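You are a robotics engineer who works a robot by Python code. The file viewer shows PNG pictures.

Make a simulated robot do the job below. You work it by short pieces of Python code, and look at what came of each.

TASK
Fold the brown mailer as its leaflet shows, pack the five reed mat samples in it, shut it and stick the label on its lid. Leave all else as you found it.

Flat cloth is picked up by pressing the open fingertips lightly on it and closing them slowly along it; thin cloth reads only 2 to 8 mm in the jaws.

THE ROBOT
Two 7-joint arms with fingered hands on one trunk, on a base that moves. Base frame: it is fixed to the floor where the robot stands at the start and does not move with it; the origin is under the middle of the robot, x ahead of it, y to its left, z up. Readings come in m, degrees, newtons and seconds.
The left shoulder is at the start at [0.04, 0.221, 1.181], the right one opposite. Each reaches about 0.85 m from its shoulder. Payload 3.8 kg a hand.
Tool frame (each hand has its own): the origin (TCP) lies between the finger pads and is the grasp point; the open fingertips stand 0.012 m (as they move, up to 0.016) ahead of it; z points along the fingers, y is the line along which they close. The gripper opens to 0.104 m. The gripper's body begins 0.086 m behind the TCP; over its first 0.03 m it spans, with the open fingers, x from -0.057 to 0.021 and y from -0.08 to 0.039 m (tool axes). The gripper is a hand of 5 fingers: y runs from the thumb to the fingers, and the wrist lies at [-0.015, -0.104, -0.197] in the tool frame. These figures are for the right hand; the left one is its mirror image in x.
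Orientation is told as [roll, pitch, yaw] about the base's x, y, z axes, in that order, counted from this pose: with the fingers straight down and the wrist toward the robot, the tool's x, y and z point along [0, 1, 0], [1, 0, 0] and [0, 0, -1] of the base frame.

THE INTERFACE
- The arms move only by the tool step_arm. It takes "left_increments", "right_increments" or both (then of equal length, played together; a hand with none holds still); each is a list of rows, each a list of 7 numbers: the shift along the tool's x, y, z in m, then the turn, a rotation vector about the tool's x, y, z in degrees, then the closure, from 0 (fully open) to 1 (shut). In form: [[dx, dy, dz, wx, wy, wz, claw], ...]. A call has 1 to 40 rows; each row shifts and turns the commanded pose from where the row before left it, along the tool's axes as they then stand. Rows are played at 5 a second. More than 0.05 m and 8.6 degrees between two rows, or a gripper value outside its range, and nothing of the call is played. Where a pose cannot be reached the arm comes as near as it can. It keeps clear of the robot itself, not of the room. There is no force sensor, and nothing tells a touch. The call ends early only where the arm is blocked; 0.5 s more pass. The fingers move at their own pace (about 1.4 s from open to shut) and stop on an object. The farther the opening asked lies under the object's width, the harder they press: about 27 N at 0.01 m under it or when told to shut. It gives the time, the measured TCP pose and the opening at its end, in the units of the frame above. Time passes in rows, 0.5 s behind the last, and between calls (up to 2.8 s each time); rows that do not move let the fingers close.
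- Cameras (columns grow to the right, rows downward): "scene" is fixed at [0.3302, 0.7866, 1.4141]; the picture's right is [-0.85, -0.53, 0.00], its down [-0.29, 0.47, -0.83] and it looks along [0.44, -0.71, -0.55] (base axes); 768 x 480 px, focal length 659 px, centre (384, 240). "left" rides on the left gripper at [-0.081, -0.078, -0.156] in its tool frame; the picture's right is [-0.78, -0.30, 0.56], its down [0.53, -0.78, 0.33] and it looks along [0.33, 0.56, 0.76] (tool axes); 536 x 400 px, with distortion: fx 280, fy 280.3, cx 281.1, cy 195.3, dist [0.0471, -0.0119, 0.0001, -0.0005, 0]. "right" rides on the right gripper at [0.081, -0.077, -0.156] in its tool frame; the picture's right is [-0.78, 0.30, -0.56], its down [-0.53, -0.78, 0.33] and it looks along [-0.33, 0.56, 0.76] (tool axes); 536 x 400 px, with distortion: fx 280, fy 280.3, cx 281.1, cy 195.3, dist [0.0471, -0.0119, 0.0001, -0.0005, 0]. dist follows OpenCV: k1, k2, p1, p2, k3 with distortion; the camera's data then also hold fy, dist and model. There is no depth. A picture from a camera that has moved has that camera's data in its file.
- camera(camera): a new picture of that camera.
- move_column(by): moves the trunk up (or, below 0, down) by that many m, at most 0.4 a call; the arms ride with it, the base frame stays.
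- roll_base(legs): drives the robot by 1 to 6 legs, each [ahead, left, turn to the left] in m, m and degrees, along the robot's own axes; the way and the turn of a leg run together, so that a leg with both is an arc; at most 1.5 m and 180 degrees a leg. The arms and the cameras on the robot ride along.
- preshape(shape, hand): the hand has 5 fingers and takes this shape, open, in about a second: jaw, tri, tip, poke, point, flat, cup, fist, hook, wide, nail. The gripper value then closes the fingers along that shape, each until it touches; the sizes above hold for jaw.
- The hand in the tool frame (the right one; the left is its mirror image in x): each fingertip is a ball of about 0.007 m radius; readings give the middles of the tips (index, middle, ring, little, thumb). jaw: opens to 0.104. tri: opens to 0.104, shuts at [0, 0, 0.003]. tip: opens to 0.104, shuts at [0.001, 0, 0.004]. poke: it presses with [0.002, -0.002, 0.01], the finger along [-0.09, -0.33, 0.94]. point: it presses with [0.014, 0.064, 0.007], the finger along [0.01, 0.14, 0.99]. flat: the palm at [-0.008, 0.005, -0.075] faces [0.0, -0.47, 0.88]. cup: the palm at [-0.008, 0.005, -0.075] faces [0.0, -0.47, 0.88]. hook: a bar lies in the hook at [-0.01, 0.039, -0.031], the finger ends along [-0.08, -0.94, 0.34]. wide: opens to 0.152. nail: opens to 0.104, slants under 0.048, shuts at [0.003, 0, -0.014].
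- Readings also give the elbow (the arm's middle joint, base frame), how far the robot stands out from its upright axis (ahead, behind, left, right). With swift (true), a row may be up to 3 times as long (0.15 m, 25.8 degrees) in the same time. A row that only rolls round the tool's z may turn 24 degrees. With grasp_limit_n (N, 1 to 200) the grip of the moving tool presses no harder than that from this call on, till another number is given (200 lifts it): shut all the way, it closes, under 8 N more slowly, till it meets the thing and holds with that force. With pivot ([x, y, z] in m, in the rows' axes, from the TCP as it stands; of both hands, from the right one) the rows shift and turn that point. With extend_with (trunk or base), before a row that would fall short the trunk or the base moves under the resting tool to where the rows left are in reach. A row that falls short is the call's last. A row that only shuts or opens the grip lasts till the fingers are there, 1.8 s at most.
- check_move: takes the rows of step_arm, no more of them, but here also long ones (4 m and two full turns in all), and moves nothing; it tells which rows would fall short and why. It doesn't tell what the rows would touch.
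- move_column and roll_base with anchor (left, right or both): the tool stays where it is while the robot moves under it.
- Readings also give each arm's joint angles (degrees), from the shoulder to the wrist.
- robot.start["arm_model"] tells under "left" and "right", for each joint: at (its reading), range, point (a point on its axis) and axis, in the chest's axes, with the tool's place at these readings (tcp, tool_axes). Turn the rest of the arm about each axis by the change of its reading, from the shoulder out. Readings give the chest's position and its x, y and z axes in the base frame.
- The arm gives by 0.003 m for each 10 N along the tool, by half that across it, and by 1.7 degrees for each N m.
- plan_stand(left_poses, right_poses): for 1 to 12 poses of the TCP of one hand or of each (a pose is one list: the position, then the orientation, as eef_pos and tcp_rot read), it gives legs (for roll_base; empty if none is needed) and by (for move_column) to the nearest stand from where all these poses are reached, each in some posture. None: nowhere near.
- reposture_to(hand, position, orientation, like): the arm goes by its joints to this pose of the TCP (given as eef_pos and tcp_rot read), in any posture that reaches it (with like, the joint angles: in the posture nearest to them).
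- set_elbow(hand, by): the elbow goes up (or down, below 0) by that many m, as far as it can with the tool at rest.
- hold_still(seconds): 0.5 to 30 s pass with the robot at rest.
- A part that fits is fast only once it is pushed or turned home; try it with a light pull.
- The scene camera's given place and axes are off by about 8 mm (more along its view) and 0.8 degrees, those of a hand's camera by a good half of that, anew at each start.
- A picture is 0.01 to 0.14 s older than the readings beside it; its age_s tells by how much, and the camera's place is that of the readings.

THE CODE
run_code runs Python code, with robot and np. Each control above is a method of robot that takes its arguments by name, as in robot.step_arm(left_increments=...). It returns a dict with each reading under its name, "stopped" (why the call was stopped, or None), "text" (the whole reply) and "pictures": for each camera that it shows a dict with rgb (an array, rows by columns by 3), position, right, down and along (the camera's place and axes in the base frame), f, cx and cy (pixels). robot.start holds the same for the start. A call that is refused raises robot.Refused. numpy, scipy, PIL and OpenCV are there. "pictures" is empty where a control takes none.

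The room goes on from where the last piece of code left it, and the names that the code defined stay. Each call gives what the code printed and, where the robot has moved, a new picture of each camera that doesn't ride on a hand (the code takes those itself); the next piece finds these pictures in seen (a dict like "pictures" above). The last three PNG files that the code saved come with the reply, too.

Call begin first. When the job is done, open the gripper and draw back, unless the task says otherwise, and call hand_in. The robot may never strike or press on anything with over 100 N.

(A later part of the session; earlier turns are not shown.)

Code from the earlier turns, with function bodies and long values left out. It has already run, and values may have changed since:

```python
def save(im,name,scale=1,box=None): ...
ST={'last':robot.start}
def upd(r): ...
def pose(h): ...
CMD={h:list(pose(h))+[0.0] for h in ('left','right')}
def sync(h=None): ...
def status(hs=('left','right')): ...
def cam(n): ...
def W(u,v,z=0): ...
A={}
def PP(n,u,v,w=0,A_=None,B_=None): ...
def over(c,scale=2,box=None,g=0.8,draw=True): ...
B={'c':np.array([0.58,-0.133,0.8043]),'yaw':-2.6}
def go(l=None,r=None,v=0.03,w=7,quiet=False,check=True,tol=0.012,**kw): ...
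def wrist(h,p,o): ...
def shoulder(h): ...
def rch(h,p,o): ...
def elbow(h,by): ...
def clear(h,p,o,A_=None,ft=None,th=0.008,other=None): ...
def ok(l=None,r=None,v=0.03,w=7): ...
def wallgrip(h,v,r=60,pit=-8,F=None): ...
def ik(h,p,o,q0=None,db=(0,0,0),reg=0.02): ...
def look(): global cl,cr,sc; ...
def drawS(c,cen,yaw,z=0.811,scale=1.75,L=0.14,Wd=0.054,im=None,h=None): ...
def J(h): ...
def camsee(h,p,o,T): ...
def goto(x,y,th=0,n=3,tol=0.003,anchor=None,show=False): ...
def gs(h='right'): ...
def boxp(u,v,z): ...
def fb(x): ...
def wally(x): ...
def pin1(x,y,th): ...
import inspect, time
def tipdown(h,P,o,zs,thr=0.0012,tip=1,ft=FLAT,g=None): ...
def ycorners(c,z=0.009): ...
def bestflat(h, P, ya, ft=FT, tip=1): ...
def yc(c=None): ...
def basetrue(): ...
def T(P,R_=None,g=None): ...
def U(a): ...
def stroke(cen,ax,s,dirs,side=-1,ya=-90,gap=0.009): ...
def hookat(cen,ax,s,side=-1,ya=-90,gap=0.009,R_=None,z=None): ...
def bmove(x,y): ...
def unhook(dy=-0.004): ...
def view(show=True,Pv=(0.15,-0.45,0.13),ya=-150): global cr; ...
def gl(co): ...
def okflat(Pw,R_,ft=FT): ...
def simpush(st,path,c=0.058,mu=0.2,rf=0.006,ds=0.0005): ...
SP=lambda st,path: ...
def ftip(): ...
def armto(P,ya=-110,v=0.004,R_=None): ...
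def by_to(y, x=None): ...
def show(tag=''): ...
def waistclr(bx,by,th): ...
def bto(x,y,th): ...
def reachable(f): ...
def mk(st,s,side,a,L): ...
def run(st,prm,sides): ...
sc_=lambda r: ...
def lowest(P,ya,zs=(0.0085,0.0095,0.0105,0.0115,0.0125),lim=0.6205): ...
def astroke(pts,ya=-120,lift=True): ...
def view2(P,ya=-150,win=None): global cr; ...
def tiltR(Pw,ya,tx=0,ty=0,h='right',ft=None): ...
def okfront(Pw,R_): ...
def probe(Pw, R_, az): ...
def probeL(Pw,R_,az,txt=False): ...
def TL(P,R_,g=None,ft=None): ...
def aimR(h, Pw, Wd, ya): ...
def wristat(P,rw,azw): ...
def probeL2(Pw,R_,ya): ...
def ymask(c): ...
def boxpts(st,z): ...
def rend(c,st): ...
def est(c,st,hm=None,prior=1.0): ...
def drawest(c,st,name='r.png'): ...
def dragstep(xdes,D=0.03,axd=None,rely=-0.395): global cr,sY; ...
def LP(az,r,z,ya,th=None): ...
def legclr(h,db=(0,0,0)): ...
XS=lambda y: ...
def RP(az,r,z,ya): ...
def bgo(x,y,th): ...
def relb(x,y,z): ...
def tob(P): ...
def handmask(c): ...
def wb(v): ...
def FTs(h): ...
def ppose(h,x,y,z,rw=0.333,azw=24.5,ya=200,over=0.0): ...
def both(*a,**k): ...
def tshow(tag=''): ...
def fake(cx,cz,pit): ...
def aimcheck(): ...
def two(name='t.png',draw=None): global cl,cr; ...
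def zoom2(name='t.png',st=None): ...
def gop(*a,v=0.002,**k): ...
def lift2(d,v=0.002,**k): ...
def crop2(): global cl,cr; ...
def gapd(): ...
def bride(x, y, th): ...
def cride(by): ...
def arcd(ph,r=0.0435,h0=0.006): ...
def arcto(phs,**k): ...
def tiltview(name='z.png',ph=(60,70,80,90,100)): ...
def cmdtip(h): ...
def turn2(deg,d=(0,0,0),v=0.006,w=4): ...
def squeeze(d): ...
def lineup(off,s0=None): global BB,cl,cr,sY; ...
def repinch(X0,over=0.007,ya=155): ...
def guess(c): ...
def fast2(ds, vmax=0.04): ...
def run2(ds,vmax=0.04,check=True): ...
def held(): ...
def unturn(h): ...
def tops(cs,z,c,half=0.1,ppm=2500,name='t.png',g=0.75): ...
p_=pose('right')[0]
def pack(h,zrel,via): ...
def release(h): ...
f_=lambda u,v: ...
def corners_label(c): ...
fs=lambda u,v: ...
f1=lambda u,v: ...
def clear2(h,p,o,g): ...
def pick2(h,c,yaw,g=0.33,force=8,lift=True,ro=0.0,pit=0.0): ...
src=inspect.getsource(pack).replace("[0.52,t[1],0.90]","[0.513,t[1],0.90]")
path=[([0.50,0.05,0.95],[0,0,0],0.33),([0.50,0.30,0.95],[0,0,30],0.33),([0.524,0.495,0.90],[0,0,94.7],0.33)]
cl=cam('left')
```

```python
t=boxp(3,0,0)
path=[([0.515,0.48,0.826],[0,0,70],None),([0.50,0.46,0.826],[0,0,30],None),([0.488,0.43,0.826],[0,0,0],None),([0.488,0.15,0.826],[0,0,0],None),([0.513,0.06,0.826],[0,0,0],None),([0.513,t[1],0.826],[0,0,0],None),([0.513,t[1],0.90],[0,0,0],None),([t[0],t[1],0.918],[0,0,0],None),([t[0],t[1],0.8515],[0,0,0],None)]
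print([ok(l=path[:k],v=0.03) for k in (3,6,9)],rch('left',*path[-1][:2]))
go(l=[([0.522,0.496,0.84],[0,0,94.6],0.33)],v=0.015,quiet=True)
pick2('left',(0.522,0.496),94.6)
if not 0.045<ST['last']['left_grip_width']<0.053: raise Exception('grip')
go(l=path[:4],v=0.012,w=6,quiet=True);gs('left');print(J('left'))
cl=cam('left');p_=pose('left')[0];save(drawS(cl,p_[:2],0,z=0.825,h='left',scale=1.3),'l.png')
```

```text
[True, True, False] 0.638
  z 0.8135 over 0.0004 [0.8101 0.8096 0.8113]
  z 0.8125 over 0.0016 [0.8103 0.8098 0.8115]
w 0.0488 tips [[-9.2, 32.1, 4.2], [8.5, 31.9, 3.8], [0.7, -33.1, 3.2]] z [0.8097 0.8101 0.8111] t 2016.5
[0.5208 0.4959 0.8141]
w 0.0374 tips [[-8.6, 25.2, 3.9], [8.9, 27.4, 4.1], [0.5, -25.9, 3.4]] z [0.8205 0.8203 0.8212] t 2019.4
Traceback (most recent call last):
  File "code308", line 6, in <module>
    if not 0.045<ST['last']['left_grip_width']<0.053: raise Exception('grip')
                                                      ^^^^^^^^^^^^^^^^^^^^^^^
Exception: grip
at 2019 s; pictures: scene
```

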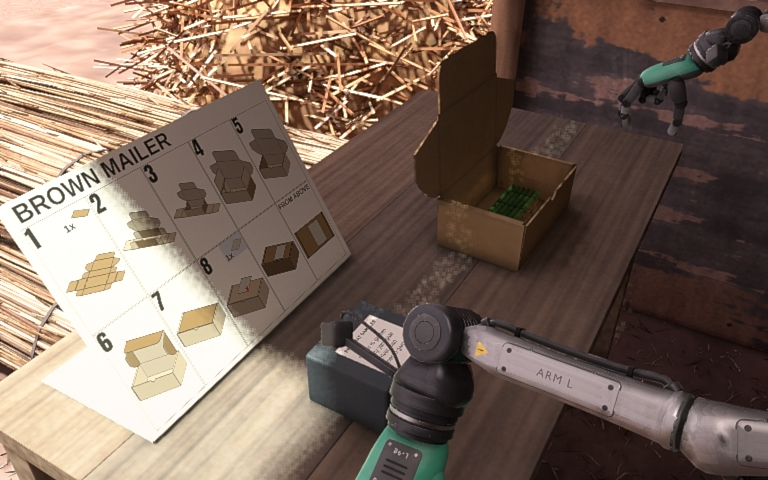

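```python
cl=cam('left');save(drawS(cl,(0.522,0.496),94.6,h='left',scale=1.5),'l.png');gs('left')
```

```text
w 0.0374 tips [[-8.6, 25.2, 3.9], [8.9, 27.4, 4.1], [0.5, -25.9, 3.4]] z [0.8205 0.8203 0.8212] t 2019.4
at 2019 s; pictures: l.png
```

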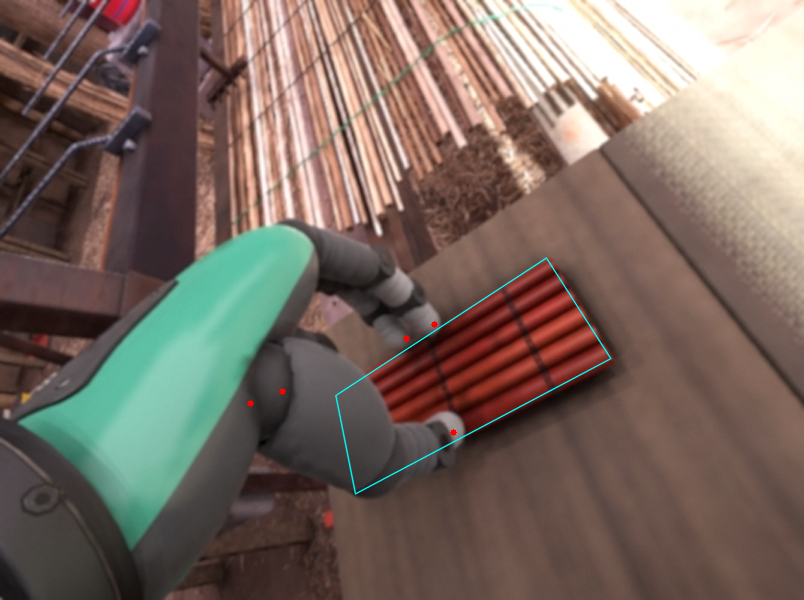

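```python
go(l=[(None,None,0.33)],quiet=True)
exec(inspect.getsource(pick2).replace("if d>0.0016: break","if d>0.0016 and z<0.810: break"))
pick2('left',(0.522,0.496),94.6)
if not 0.045<ST['last']['left_grip_width']<0.053: raise Exception('grip')
go(l=path[:4],v=0.012,w=6,quiet=True);gs('left');print(J('left'))
cl=cam('left');p_=pose('left')[0];save(drawS(cl,p_[:2],0,z=0.825,h='left',scale=1.3),'l.png')
```

```text
z 0.8135 over -0.0010 [0.8084 0.8092 0.8104]
  z 0.8125 over 0.0001 [0.8085 0.8094 0.8104]
  z 0.8115 over 0.0007 [0.8081 0.809  0.81  ]
  z 0.8105 over 0.0016 [0.8082 0.809  0.8098]
  z 0.8095 over 0.0018 [0.8075 0.8083 0.8089]
w 0.0494 tips [[-8.3, 31.1, 4.1], [8.9, 32.1, 3.4], [0.0, -32.7, 2.4]] z [0.807  0.8077 0.8087] t 2026.2
[0.5226 0.4963 0.8111]
w 0.0485 tips [[-8.7, 31.4, 4.1], [8.9, 32.1, 3.4], [0.0, -32.7, 2.4]] z [0.8166 0.8173 0.8181] t 2029.2
w 0.0484 tips [[-8.7, 31.4, 4.1], [8.9, 32.1, 3.4], [0.0, -32.7, 2.4]] z [0.8215 0.8223 0.8229] t 2038.4
[  2.3  32.7 -44.2 108.1  -5.9 -61.7  55.4]
at 2038 s; pictures: scene, l.png
```

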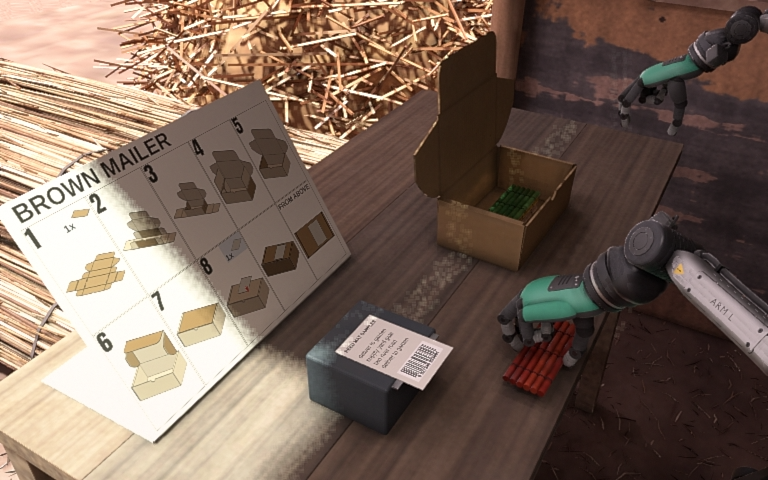

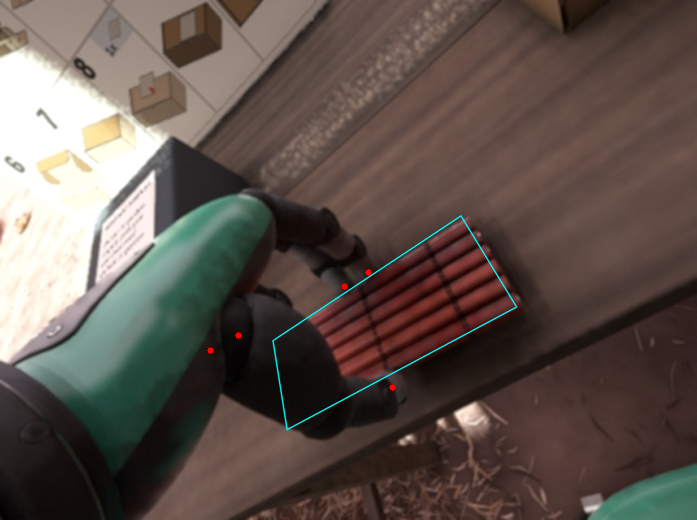

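```python
import inspect
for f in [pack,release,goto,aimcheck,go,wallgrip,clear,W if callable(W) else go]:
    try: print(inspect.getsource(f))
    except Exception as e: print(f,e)
status()
print(A,B)
```

```text
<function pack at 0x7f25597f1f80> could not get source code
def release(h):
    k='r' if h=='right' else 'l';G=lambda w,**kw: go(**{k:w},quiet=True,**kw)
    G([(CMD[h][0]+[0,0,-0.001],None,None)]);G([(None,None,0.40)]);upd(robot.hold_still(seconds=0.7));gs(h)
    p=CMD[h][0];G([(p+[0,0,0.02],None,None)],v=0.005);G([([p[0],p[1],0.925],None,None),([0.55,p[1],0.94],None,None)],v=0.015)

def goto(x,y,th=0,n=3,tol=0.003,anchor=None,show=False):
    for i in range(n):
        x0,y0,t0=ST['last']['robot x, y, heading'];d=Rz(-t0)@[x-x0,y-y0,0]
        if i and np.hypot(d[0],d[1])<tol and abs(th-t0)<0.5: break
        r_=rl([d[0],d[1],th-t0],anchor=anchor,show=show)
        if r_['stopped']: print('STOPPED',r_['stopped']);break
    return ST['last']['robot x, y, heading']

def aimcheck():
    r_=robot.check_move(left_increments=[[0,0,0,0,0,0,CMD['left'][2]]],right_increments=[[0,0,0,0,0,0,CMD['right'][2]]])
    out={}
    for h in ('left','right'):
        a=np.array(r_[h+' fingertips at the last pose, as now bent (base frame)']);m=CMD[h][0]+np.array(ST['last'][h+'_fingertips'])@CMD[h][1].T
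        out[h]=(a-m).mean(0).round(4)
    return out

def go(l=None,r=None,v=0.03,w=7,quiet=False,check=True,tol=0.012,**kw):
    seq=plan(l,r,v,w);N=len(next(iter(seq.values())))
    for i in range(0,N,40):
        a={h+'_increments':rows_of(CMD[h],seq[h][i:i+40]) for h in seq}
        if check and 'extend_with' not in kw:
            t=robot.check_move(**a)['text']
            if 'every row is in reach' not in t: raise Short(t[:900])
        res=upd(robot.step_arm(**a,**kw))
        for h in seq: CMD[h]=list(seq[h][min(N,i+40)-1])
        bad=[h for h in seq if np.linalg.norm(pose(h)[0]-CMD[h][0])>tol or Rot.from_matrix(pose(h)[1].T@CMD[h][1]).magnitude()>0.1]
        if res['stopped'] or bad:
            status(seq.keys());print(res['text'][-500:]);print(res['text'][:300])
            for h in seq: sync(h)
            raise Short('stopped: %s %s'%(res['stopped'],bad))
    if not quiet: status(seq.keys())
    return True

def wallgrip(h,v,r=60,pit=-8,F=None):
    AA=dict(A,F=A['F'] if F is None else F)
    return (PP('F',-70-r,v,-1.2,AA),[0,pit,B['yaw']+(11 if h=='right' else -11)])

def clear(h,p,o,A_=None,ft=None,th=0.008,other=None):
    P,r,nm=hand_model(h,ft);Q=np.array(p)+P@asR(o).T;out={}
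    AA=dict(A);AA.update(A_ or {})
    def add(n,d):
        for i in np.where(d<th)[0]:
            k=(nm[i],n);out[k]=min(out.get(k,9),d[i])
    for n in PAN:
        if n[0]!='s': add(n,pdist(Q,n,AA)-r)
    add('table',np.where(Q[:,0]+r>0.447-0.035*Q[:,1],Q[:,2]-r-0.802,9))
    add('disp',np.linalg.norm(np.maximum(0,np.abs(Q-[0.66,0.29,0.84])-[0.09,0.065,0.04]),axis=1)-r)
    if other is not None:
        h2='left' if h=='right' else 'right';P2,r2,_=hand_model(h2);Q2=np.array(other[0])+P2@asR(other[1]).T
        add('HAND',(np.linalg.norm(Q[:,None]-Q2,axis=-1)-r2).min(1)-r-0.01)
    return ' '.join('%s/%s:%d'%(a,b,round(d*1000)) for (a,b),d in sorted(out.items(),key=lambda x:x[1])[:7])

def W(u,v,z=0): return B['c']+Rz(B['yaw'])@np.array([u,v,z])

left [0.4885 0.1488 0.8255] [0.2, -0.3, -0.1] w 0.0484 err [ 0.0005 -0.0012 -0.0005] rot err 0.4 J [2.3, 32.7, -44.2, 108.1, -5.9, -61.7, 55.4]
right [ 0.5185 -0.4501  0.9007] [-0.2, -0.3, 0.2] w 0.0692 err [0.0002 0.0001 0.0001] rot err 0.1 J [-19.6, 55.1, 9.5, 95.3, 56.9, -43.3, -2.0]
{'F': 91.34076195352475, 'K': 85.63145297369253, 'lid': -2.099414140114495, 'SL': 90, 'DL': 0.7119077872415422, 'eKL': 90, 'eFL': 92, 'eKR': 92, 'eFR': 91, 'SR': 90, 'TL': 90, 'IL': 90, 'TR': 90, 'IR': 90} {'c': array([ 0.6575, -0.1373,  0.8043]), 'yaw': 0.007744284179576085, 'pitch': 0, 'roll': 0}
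at 2038 s; pictures: none, as the robot has not moved
```

```python
print(goto(0.19,0.03,0,anchor='both'))
status()
a=aimcheck();print(a)
import dis
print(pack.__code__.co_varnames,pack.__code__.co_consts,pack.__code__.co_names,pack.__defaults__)
```

```text
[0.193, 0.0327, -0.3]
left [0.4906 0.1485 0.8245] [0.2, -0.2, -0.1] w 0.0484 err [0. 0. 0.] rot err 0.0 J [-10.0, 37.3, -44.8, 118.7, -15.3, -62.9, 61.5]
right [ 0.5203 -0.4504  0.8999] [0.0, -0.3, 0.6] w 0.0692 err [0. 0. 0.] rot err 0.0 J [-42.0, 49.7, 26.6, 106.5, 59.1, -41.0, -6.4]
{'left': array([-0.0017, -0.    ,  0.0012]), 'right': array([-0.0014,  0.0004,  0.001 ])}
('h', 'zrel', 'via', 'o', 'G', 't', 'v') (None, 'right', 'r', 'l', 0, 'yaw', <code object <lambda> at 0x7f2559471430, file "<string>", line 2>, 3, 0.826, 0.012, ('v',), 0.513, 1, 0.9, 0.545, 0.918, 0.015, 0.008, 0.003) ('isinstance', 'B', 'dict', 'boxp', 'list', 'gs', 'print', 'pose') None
at 2043 s; pictures: scene
```

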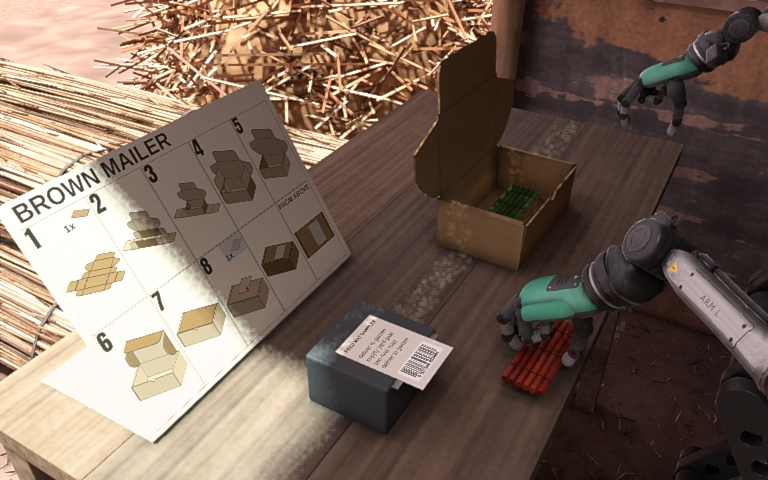

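```python
for h in ('left','right'): CMD[h][0]=CMD[h][0]+a[h]
pack('left',0.8525,[(0.513,0.06),(0.513,-0.137)])
status()
look()
```

```text
w 0.0487 tips [[-8.5, 30.5, 4.4], [8.1, 30.6, 3.6], [0.0, -32.7, 2.4]] z [0.8225 0.8233 0.8245] t 2048.2
w 0.0487 tips [[-8.8, 30.9, 3.7], [8.5, 32.0, 3.0], [0.0, -32.7, 2.4]] z [0.9156 0.9163 0.9173] t 2052.8
w 0.0488 tips [[-8.8, 30.9, 3.7], [8.9, 31.4, 3.3], [0.0, -32.7, 2.4]] z [0.8495 0.8498 0.8511] t 2056.0
[ 0.6595 -0.1391  0.8533]
left [ 0.6595 -0.1391  0.8533] [-0.1, 0.3, -0.3] w 0.0488 err [-0.001  -0.0018  0.0008] rot err 0.4 J [51.3, -13.1, -88.4, 50.0, 15.1, -64.2, 81.7]
right [ 0.5194 -0.4507  0.9003] [0.0, -0.3, 0.6] w 0.0692 err [ 0.0005 -0.0007 -0.0006] rot err 0.0 J [-42.0, 49.7, 26.5, 106.5, 59.1, -41.0, -6.4]
at 2056 s; pictures: scene, l.png, r.png, s.png
```

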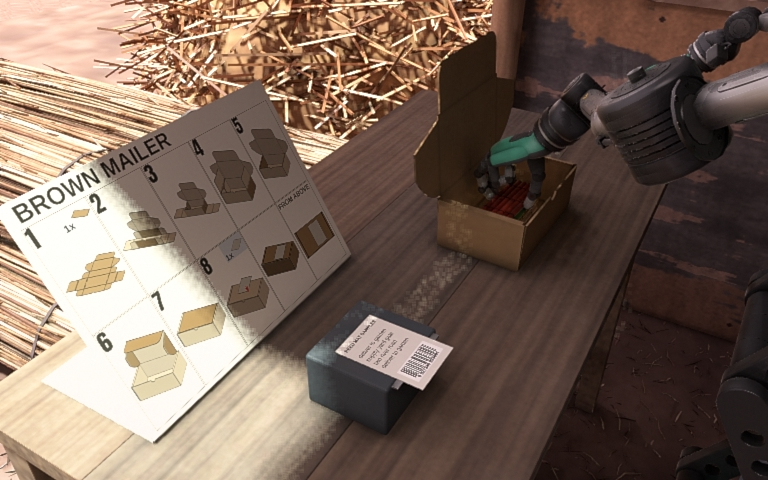

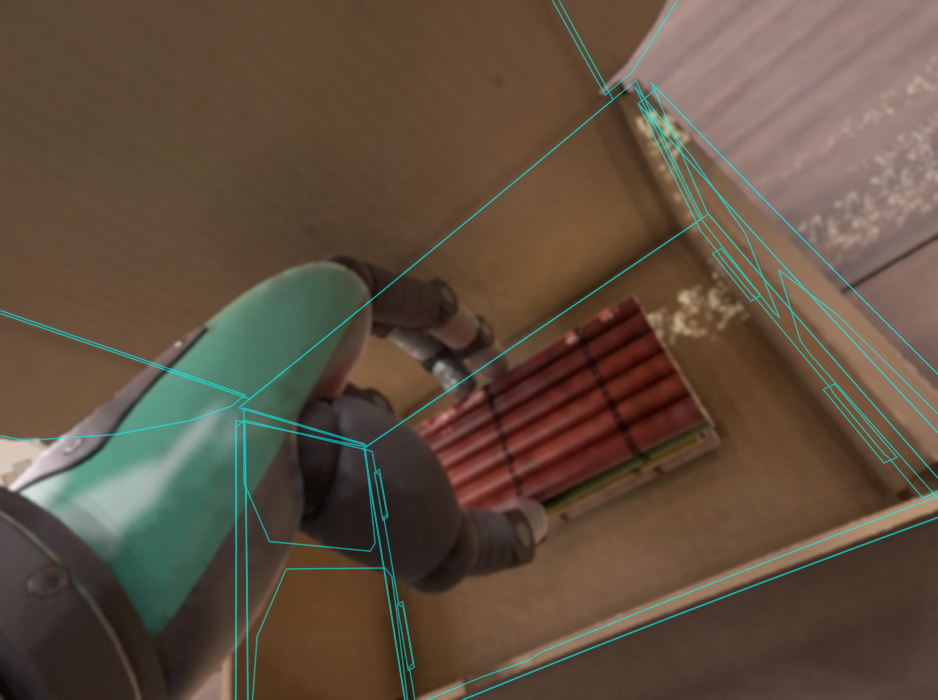

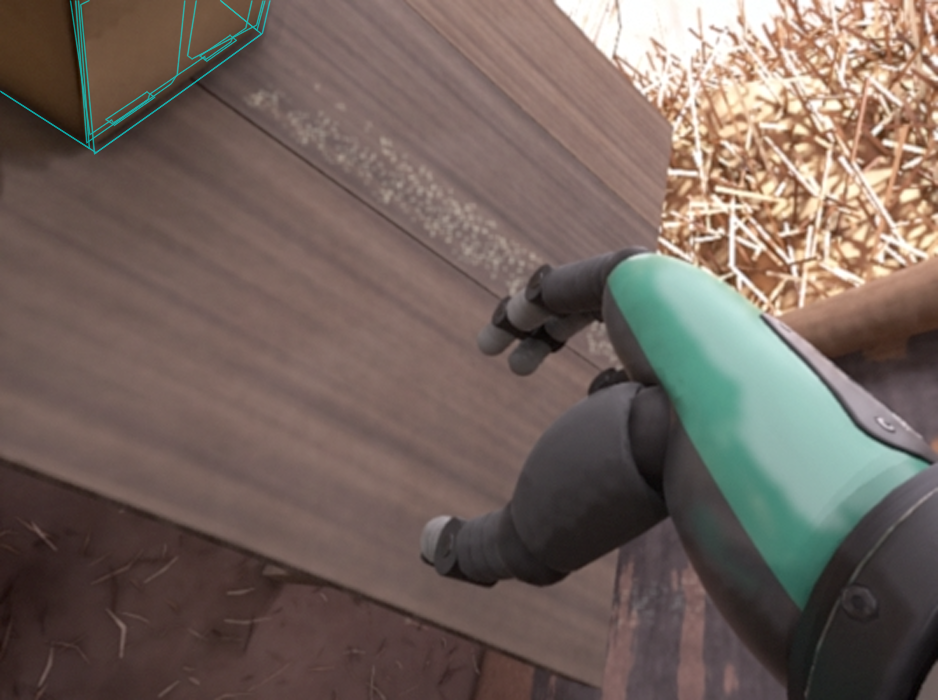

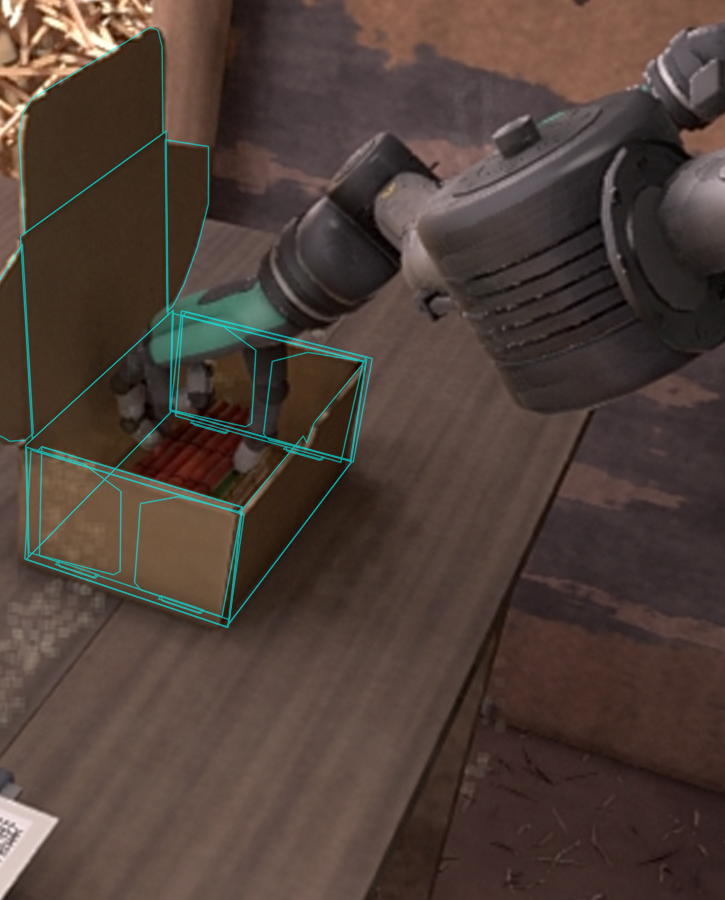

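```python
release('left')
status()
look()
```

```text
w 0.0624 tips [[-7.9, 38.4, 3.8], [8.4, 38.0, 4.3], [1.4, -39.2, 3.3]] z [0.8484 0.8479 0.8493] t 2058.5
left [ 0.548  -0.1369  0.9405] [-0.1, -0.1, -0.2] w 0.0624 err [-0.002   0.0004  0.0005] rot err 0.3 J [52.1, -3.0, -89.8, 88.6, 14.5, -91.5, 90.2]
right [ 0.5192 -0.4507  0.9004] [0.0, -0.3, 0.6] w 0.0692 err [ 0.0003 -0.0007 -0.0005] rot err 0.0 J [-42.0, 49.7, 26.6, 106.6, 59.1, -41.1, -6.4]
at 2062 s; pictures: scene, l.png, r.png, s.png
```

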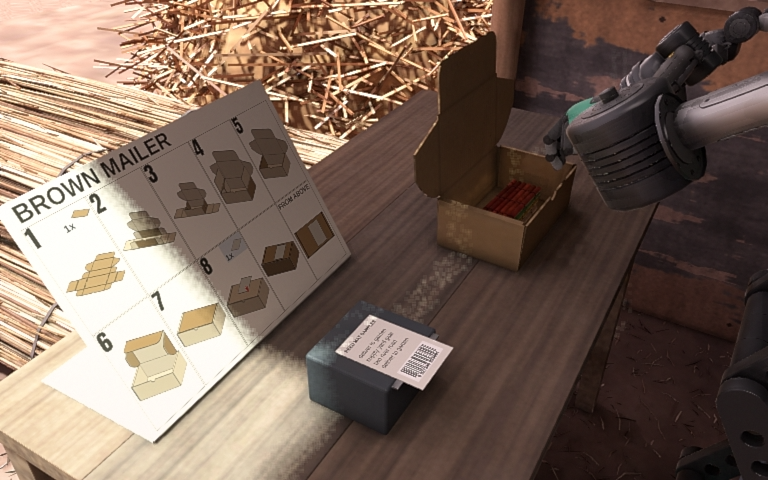

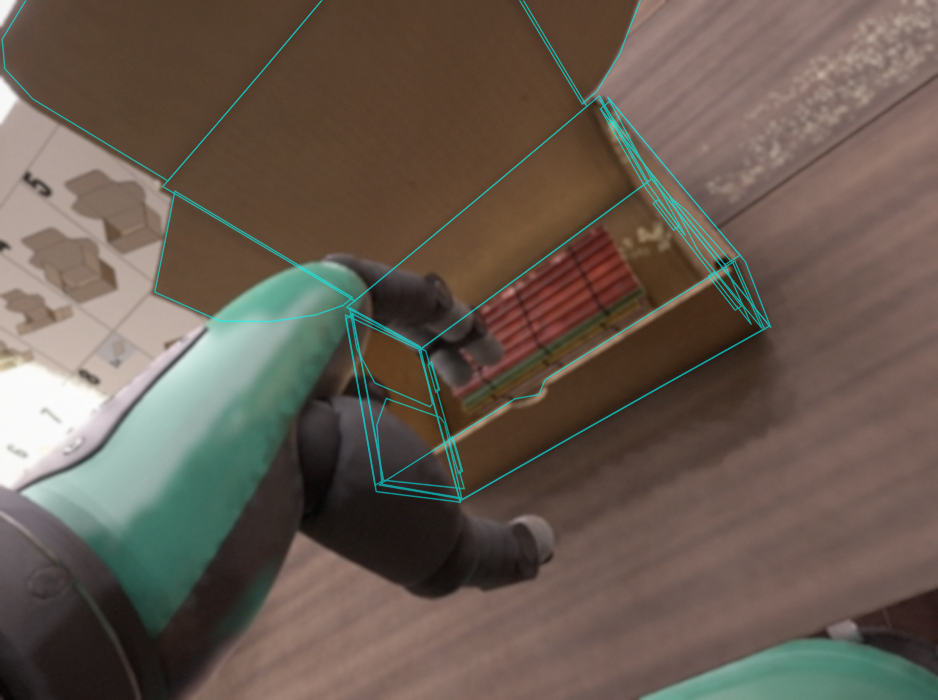

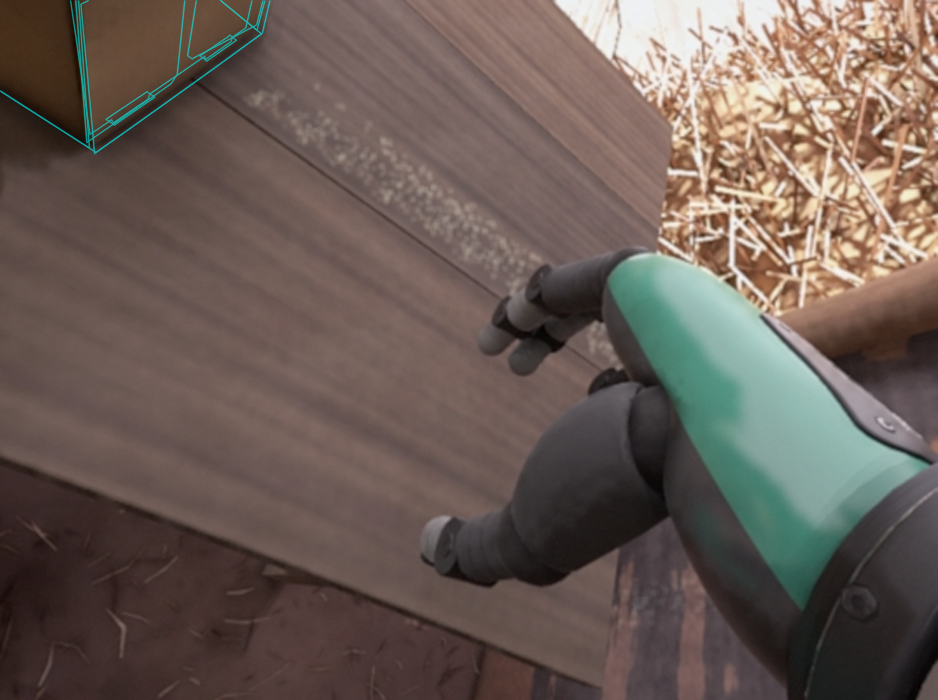

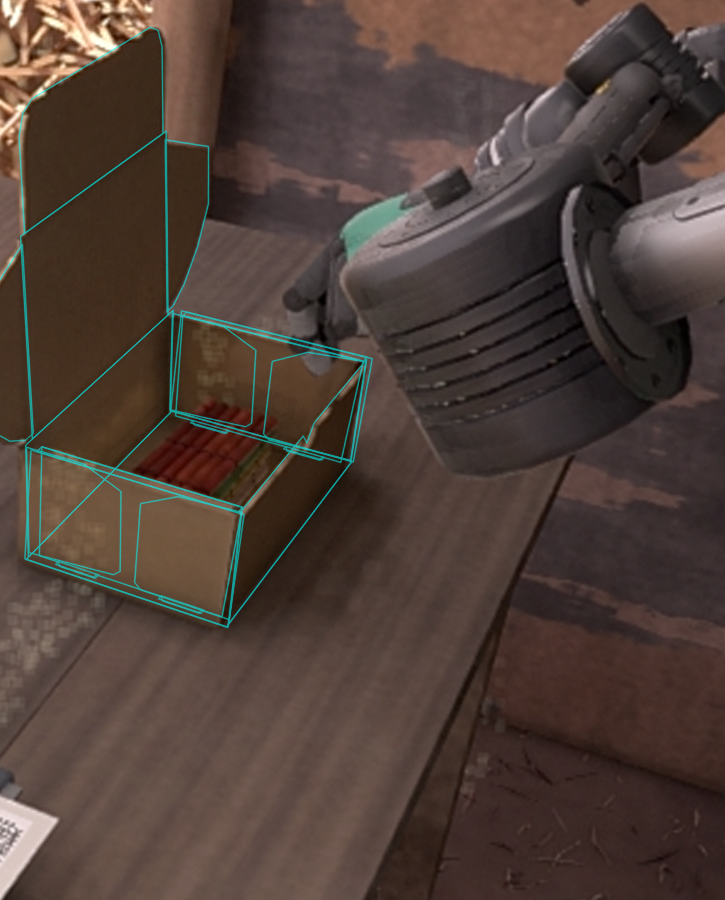

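```python
go(l=[([0.52,-0.05,0.96],None,None),([0.50,0.13,0.94],None,None)])
A.setdefault('tuck',0);A.setdefault('DR',0)
def LA(lam,phi=None,**kw):
    d=dict(A,lid=90+lam-A['K'],**kw)
    if phi is not None: d['tuck']=phi
    return d
def tpinch(lam,phi,v=0,lag=0,u=352):
    return PP('tuck',u,v,-1.2,LA(lam,phi)),[0,-(lam+phi-lag),B['yaw']]
TK=[(-6.5,0,0),(5,15,0),(10,30,2),(10,45,4),(10,60,7),(9,75,10),(8,90,14),(6,100,16)]
for dz in (0,-0.12,-0.2):
    db=np.array([0.0,-0.137-0.033,dz]);q=None
    print('dz',dz)
    for lam,phi,lag in TK:
        p,o=tpinch(lam,phi,0,lag)
        q,e,m=ik('right',p,o,q,db)
        print(lam,phi,p.round(3),np.round(o,0),q.round(0),'err %.1f marg %.0f'%(e,m),'wrist',wrist('right',p,o).round(3),round(np.linalg.norm(wrist('right',p,o)-shoulder('right')-db),3), clear('right',p,o,LA(lam,phi),th=0.02) if dz==0 else '')
```

```text
left [0.5009 0.1306 0.9399] [-0.1, 0.0, -0.3] w 0.0624 err [ 0.0009  0.0006 -0.0001] rot err 0.3 J [49.7, 52.7, -93.8, 135.0, 9.3, -81.8, 91.0]
dz 0
-6.5 0 [ 0.758 -0.137  1.085] [0. 6. 0.] [ 76.  17. -76.  78.  48. -80.  59.] err 0.1 marg 35 wrist [ 0.676 -0.152  1.292] 0.52 ring2/tuck:16 ring3/tuck:16
5 15 [ 0.702 -0.137  1.082] [  0. -20.   0.] [ 65.  28. -81. 110.  12. -84.  80.] err 0.0 marg 31 wrist [ 0.536 -0.152  1.232] 0.406 ring2/tuck:16 ring3/tuck:16
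10 30 [ 0.671 -0.137  1.07 ] [  0. -38.   0.] [ 31.  24. -64. 117. -32. -77.  70.] err 0.0 marg 27 wrist [ 0.467 -0.152  1.161] 0.377 ring2/tuck:16 ring3/tuck:16
10 45 [ 0.659 -0.137  1.058] [  0. -51.   0.] [ 17.  22. -61. 113. -58. -66.  77.] err 0.0 marg 31 wrist [ 0.44  -0.152  1.101] 0.391 ring2/tuck:16 ring3/tuck:16
10 60 [ 0.651 -0.137  1.043] [  0. -63.   0.] [ 10.  20. -60. 106. -82. -61.  93.] err 0.0 marg 38 wrist [ 0.428 -0.152  1.04 ] 0.423 ring2/tuck:16 ring3/tuck:16
9 75 [ 0.65  -0.137  1.029] [  0. -74.   0.] [ 13.  20. -65.  94. -97. -68. 109.] err 0.0 marg 43 wrist [ 0.431 -0.152  0.983] 0.466 ring2/tuck:16 ring3/tuck:16
8 90 [ 0.652 -0.137  1.014] [  0. -84.   0.] [  18.   17.  -71.   80. -106.  -77.  120.] err 0.0 marg 38 wrist [ 0.445 -0.152  0.93 ] 0.512 ring2/tuck:17 ring3/tuck:17
6 100 [ 0.658 -0.137  1.005] [  0. -90.   0.] [  21.   13.  -73.   70. -110.  -84.  127.] err 0.0 marg 31 wrist [ 0.461 -0.152  0.901] 0.543 ring2/tuck:17 ring3/tuck:17
dz -0.12
-6.5 0 [ 0.758 -0.137  1.085] [0. 6. 0.] [101.  17. -91.  76.  73. -79.  61.] err 0.0 marg 36 wrist [ 0.676 -0.152  1.292] 0.526 
5 15 [ 0.702 -0.137  1.082] [  0. -20.   0.] [ 97.  29. -93. 112.  38. -83.  88.] err 0.0 marg 32 wrist [ 0.536 -0.152  1.232] 0.395 
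10 30 [ 0.671 -0.137  1.07 ] [  0. -38.   0.] [ 72.  30. -83. 125.  -0. -95.  84.] err 0.0 marg 19 wrist [ 0.467 -0.152  1.161] 0.341 
10 45 [ 0.659 -0.137  1.058] [  0. -51.   0.] [ 32.  23. -62. 126. -40. -80.  64.] err 0.0 marg 18 wrist [ 0.44  -0.152  1.101] 0.335 
10 60 [ 0.651 -0.137  1.043] [  0. -63.   0.] [ 18.  21. -59. 122. -64. -67.  71.] err 0.0 marg 22 wrist [ 0.428 -0.152  1.04 ] 0.352 
9 75 [ 0.65  -0.137  1.029] [  0. -74.   0.] [ 12.  20. -58. 115. -86. -60.  87.] err 0.0 marg 29 wrist [ 0.431 -0.152  0.983] 0.385 
8 90 [ 0.652 -0.137  1.014] [  0. -84.   0.] [ 17.  22. -64. 105. -99. -67. 102.] err 0.0 marg 39 wrist [ 0.445 -0.152  0.93 ] 0.425 
6 100 [ 0.658 -0.137  1.005] [  0. -90.   0.] [  21.   21.  -67.   97. -104.  -72.  109.] err 0.0 marg 43 wrist [ 0.461 -0.152  0.901] 0.454 
dz -0.2
-6.5 0 [ 0.758 -0.137  1.085] [0. 6. 0.] [-66. 147.  84.  93.  82. -73.  63.] err 59.4 marg 0 wrist [ 0.676 -0.152  1.292] 0.544 
5 15 [ 0.702 -0.137  1.082] [  0. -20.   0.] [-66. 147.  83. 114.  53. -77.  86.] err 17.1 marg 0 wrist [ 0.536 -0.152  1.232] 0.407 
10 30 [ 0.671 -0.137  1.07 ] [  0. -38.   0.] [-66. 147.  76. 128.  30. -86. 102.] err 13.5 marg 0 wrist [ 0.467 -0.152  1.161] 0.339 
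10 45 [ 0.659 -0.137  1.058] [  0. -51.   0.] [-66. 147.  67. 134.  12. -91. 111.] err 23.1 marg 0 wrist [ 0.44  -0.152  1.101] 0.318 
10 60 [ 0.651 -0.137  1.043] [  0. -63.   0.] [-66. 147.  57. 137.  -5. -96. 117.] err 38.9 marg 0 wrist [ 0.428 -0.152  1.04 ] 0.321 
9 75 [ 0.65  -0.137  1.029] [  0. -74.   0.] [ -66.  147.   49.  137.  -20. -100.  120.] err 57.4 marg 0 wrist [ 0.431 -0.152  0.983] 0.343 
8 90 [ 0.652 -0.137  1.014] [  0. -84.   0.] [ -66.  147.   42.  135.  -32. -103.  123.] err 77.3 marg 0 wrist [ 0.445 -0.152  0.93 ] 0.378 
6 100 [ 0.658 -0.137  1.005] [  0. -90.   0.] [ -66.  147.   39.  133.  -38. -104.  124.] err 89.8 marg 0 wrist [ 0.461 -0.152  0.901] 0.404
at 2065 s; pictures: scene
```

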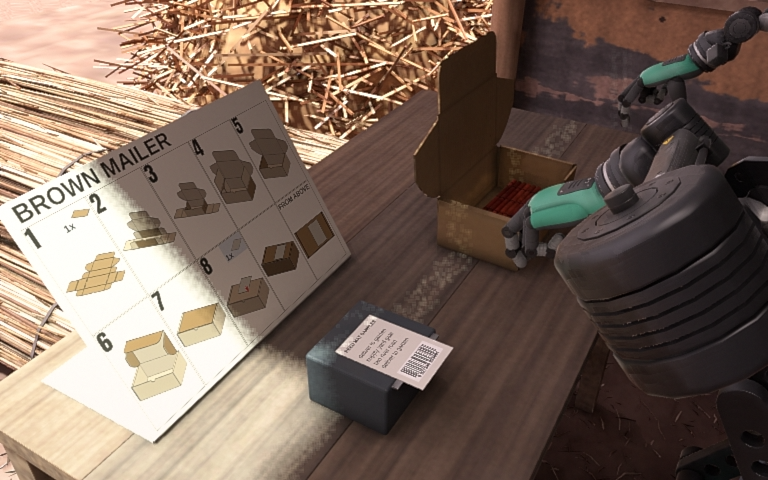

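```python
go(l=[([0.52,0.13,0.96],None,None)],r=[([0.54,-0.42,0.96],None,None)])
elbow('left',-0.12)
print(goto(0.175,-0.137,0,anchor='both'))
r_=upd(robot.move_column(by=-0.06,anchor='both'));sync('left');sync('right');print(r_['stopped'],r_['chest position'])
status();print(ST['last']['left_elbow'],ST['last']['right_elbow'])
a=aimcheck();print(a)
for h in ('left','right'): CMD[h][0]=CMD[h][0]+a[h]
```

```text
left [0.5208 0.1306 0.9595] [0.0, 0.0, -0.2] w 0.0624 err [ 0.0008  0.0006 -0.0005] rot err 0.2 J [52.3, 52.6, -90.5, 134.7, 14.6, -82.2, 88.3]
right [ 0.5406 -0.4199  0.9594] [-0.1, -0.3, 0.6] w 0.0692 err [ 0.0006  0.0001 -0.0006] rot err 0.1 J [-40.8, 51.6, 30.4, 115.7, 55.2, -50.3, 3.3]
None [0.2448, 0.4167, 1.091]
left [0.5207 0.1305 0.9594] [-0.1, 0.2, -0.2] w 0.0624 err [ 0.0007  0.0005 -0.0006] rot err 0.3 J [5.6, 38.6, -45.4, 134.7, 0.0, -86.3, 56.7]
[0.1772, -0.1377, 0.2]
None [0.1553, -0.14, 1.2719]
left [0.521  0.1276 0.9608] [-0.1, 0.1, 0.0] w 0.0624 err [0. 0. 0.] rot err 0.0 J [-13.3, 103.0, -14.3, 142.9, 30.7, -48.6, 82.2]
right [ 0.5413 -0.4212  0.9606] [-0.2, -0.4, 0.4] w 0.0692 err [0. 0. 0.] rot err 0.0 J [-21.1, 49.6, 8.8, 138.9, 31.7, -73.2, 31.7]
[0.2389, 0.3682, 1.32] [0.1513, -0.5864, 1.0893]
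{'left': array([-0.0001,  0.0003, -0.0007]), 'right': array([-0.0024,  0.0003, -0.0007])}
at 2075 s; pictures: scene
```

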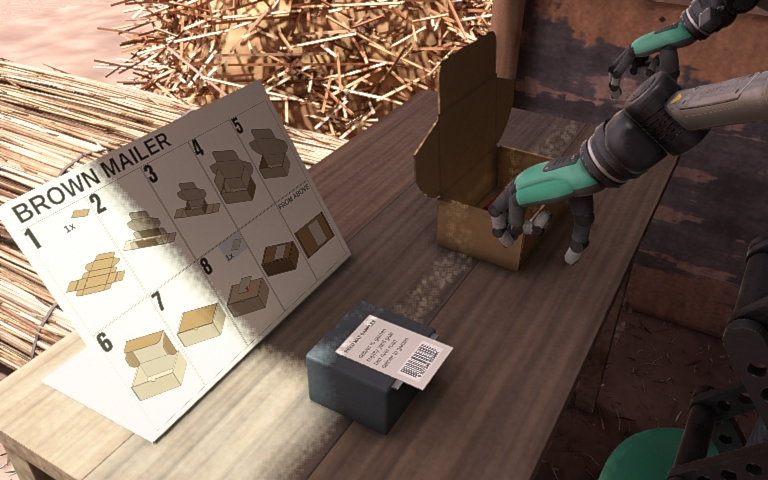

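```python
pl,ol=[0.53,0.13,0.89],[0,-35,-15]
print(clear('left',pl,ol,th=0.04),rch('left',pl,ol),camsee('left',pl,ol,[PP('tuck',364,0),PP('lid',288,0),W(0,0,0)]))
go(l=[(pl,ol,None)])
elbow('left',-0.2)
p0,o0=tpinch(-6.5,0)
wp=[([0.62,-0.36,1.12],[0,-10,0],0.5),([0.70,-0.22,1.15],[0,0,0],None),(p0+[0.005,0,0.045],o0,None)]
print(ok(r=wp))
go(r=wp)
print(ST['last']['right_elbow'])
look()
```

```text
0.335 (array([False, False,  True]), array([0.3617, 0.0912, 0.9736]))
left [0.5296 0.1311 0.8898] [-0.2, -35.0, -15.1] w 0.0624 err [-0.0004  0.0011 -0.0002] rot err 0.3 J [-10.4, 88.1, -49.5, 126.1, -71.6, -44.0, 135.6]
None [0.0458, 0.2801, 1.1106]
left [0.53   0.1311 0.8893] [0.0, -35.0, -15.1] w 0.0624 err [ 0.      0.0011 -0.0007] rot err 0.1 J [-48.9, 41.5, 8.3, 126.2, -39.8, -3.3, 74.2]
True
right [ 0.7638 -0.1379  1.1303] [0.0, 6.5, 0.1] w 0.0523 err [ 0.0013 -0.0006  0.0007] rot err 0.1 J [74.5, 7.1, -51.0, 73.4, 35.5, -97.1, 45.1]
[0.4784, -0.3729, 1.1996]
at 2083 s; pictures: scene, l.png, r.png, s.png
```

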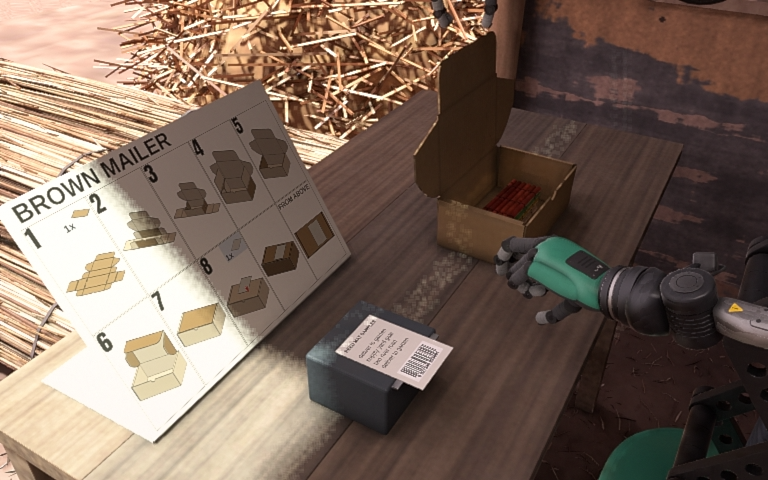

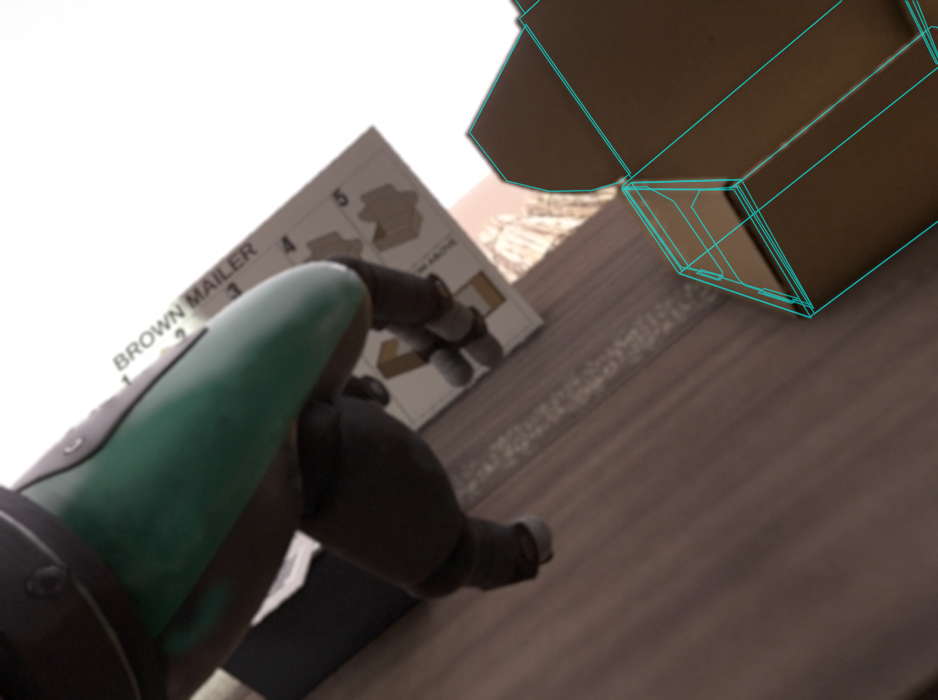

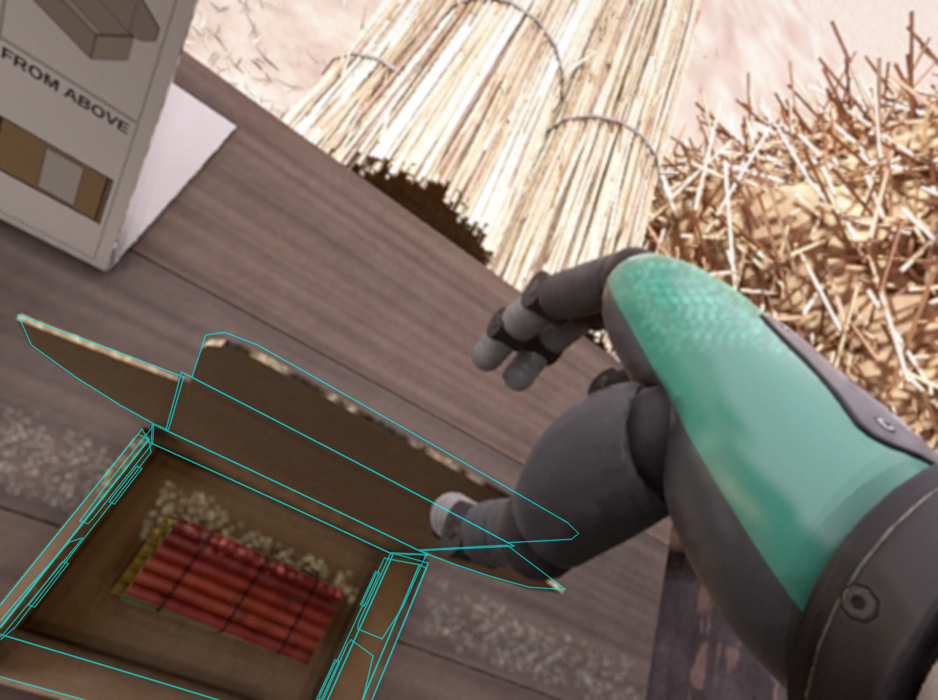

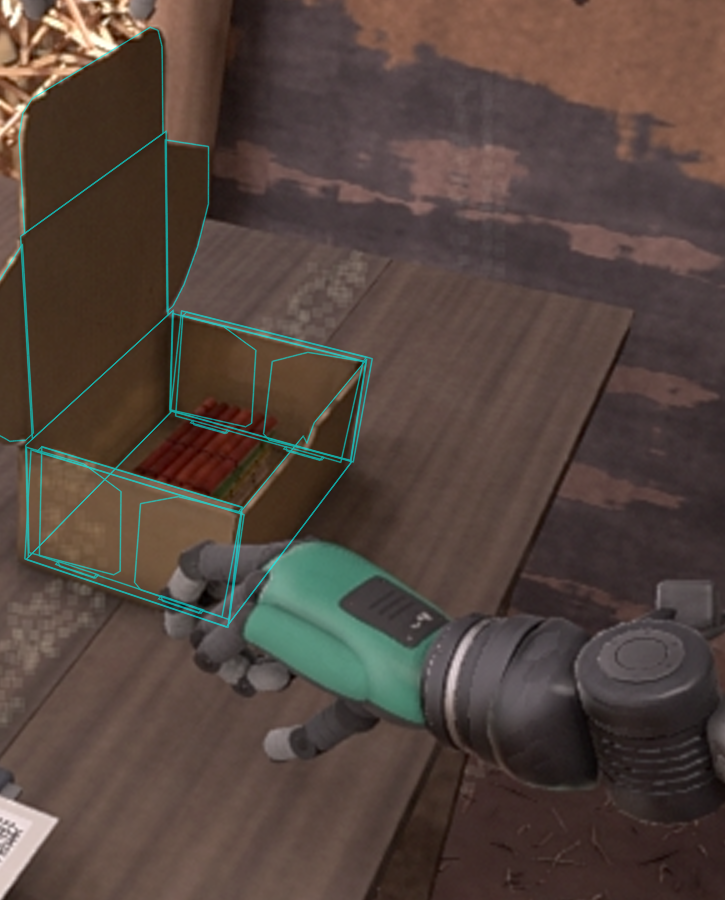

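```python
p0,o0=tpinch(-6.5,0)
go(r=[(p0+[-0.002,0,0.002],o0,0.75)],v=0.012)
go(r=[(None,None,1.0)],grasp_limit_n=18);gs('right')
look()
```

```text
right [ 0.7563 -0.1374  1.0859] [0.0, 6.5, 0.1] w 0.028 err [ 0.0008 -0.0001 -0.0007] rot err 0.1 J [69.9, 9.4, -53.6, 76.9, 34.4, -94.0, 47.5]
right [ 0.7559 -0.1374  1.0857] [0.1, 6.4, 0.1] w 0.0002 err [ 0.0004 -0.0001 -0.0009] rot err 0.2 J [69.7, 9.5, -53.5, 77.1, 34.3, -94.0, 47.7]
w 0.0002 tips [[8.7, 3.4, 4.2], [-8.8, 3.9, 2.6], [-0.8, -8.2, 2.1]] z [1.0812 1.0827 1.0845] t 2087.0
at 2087 s; pictures: scene, l.png, r.png, s.png
```

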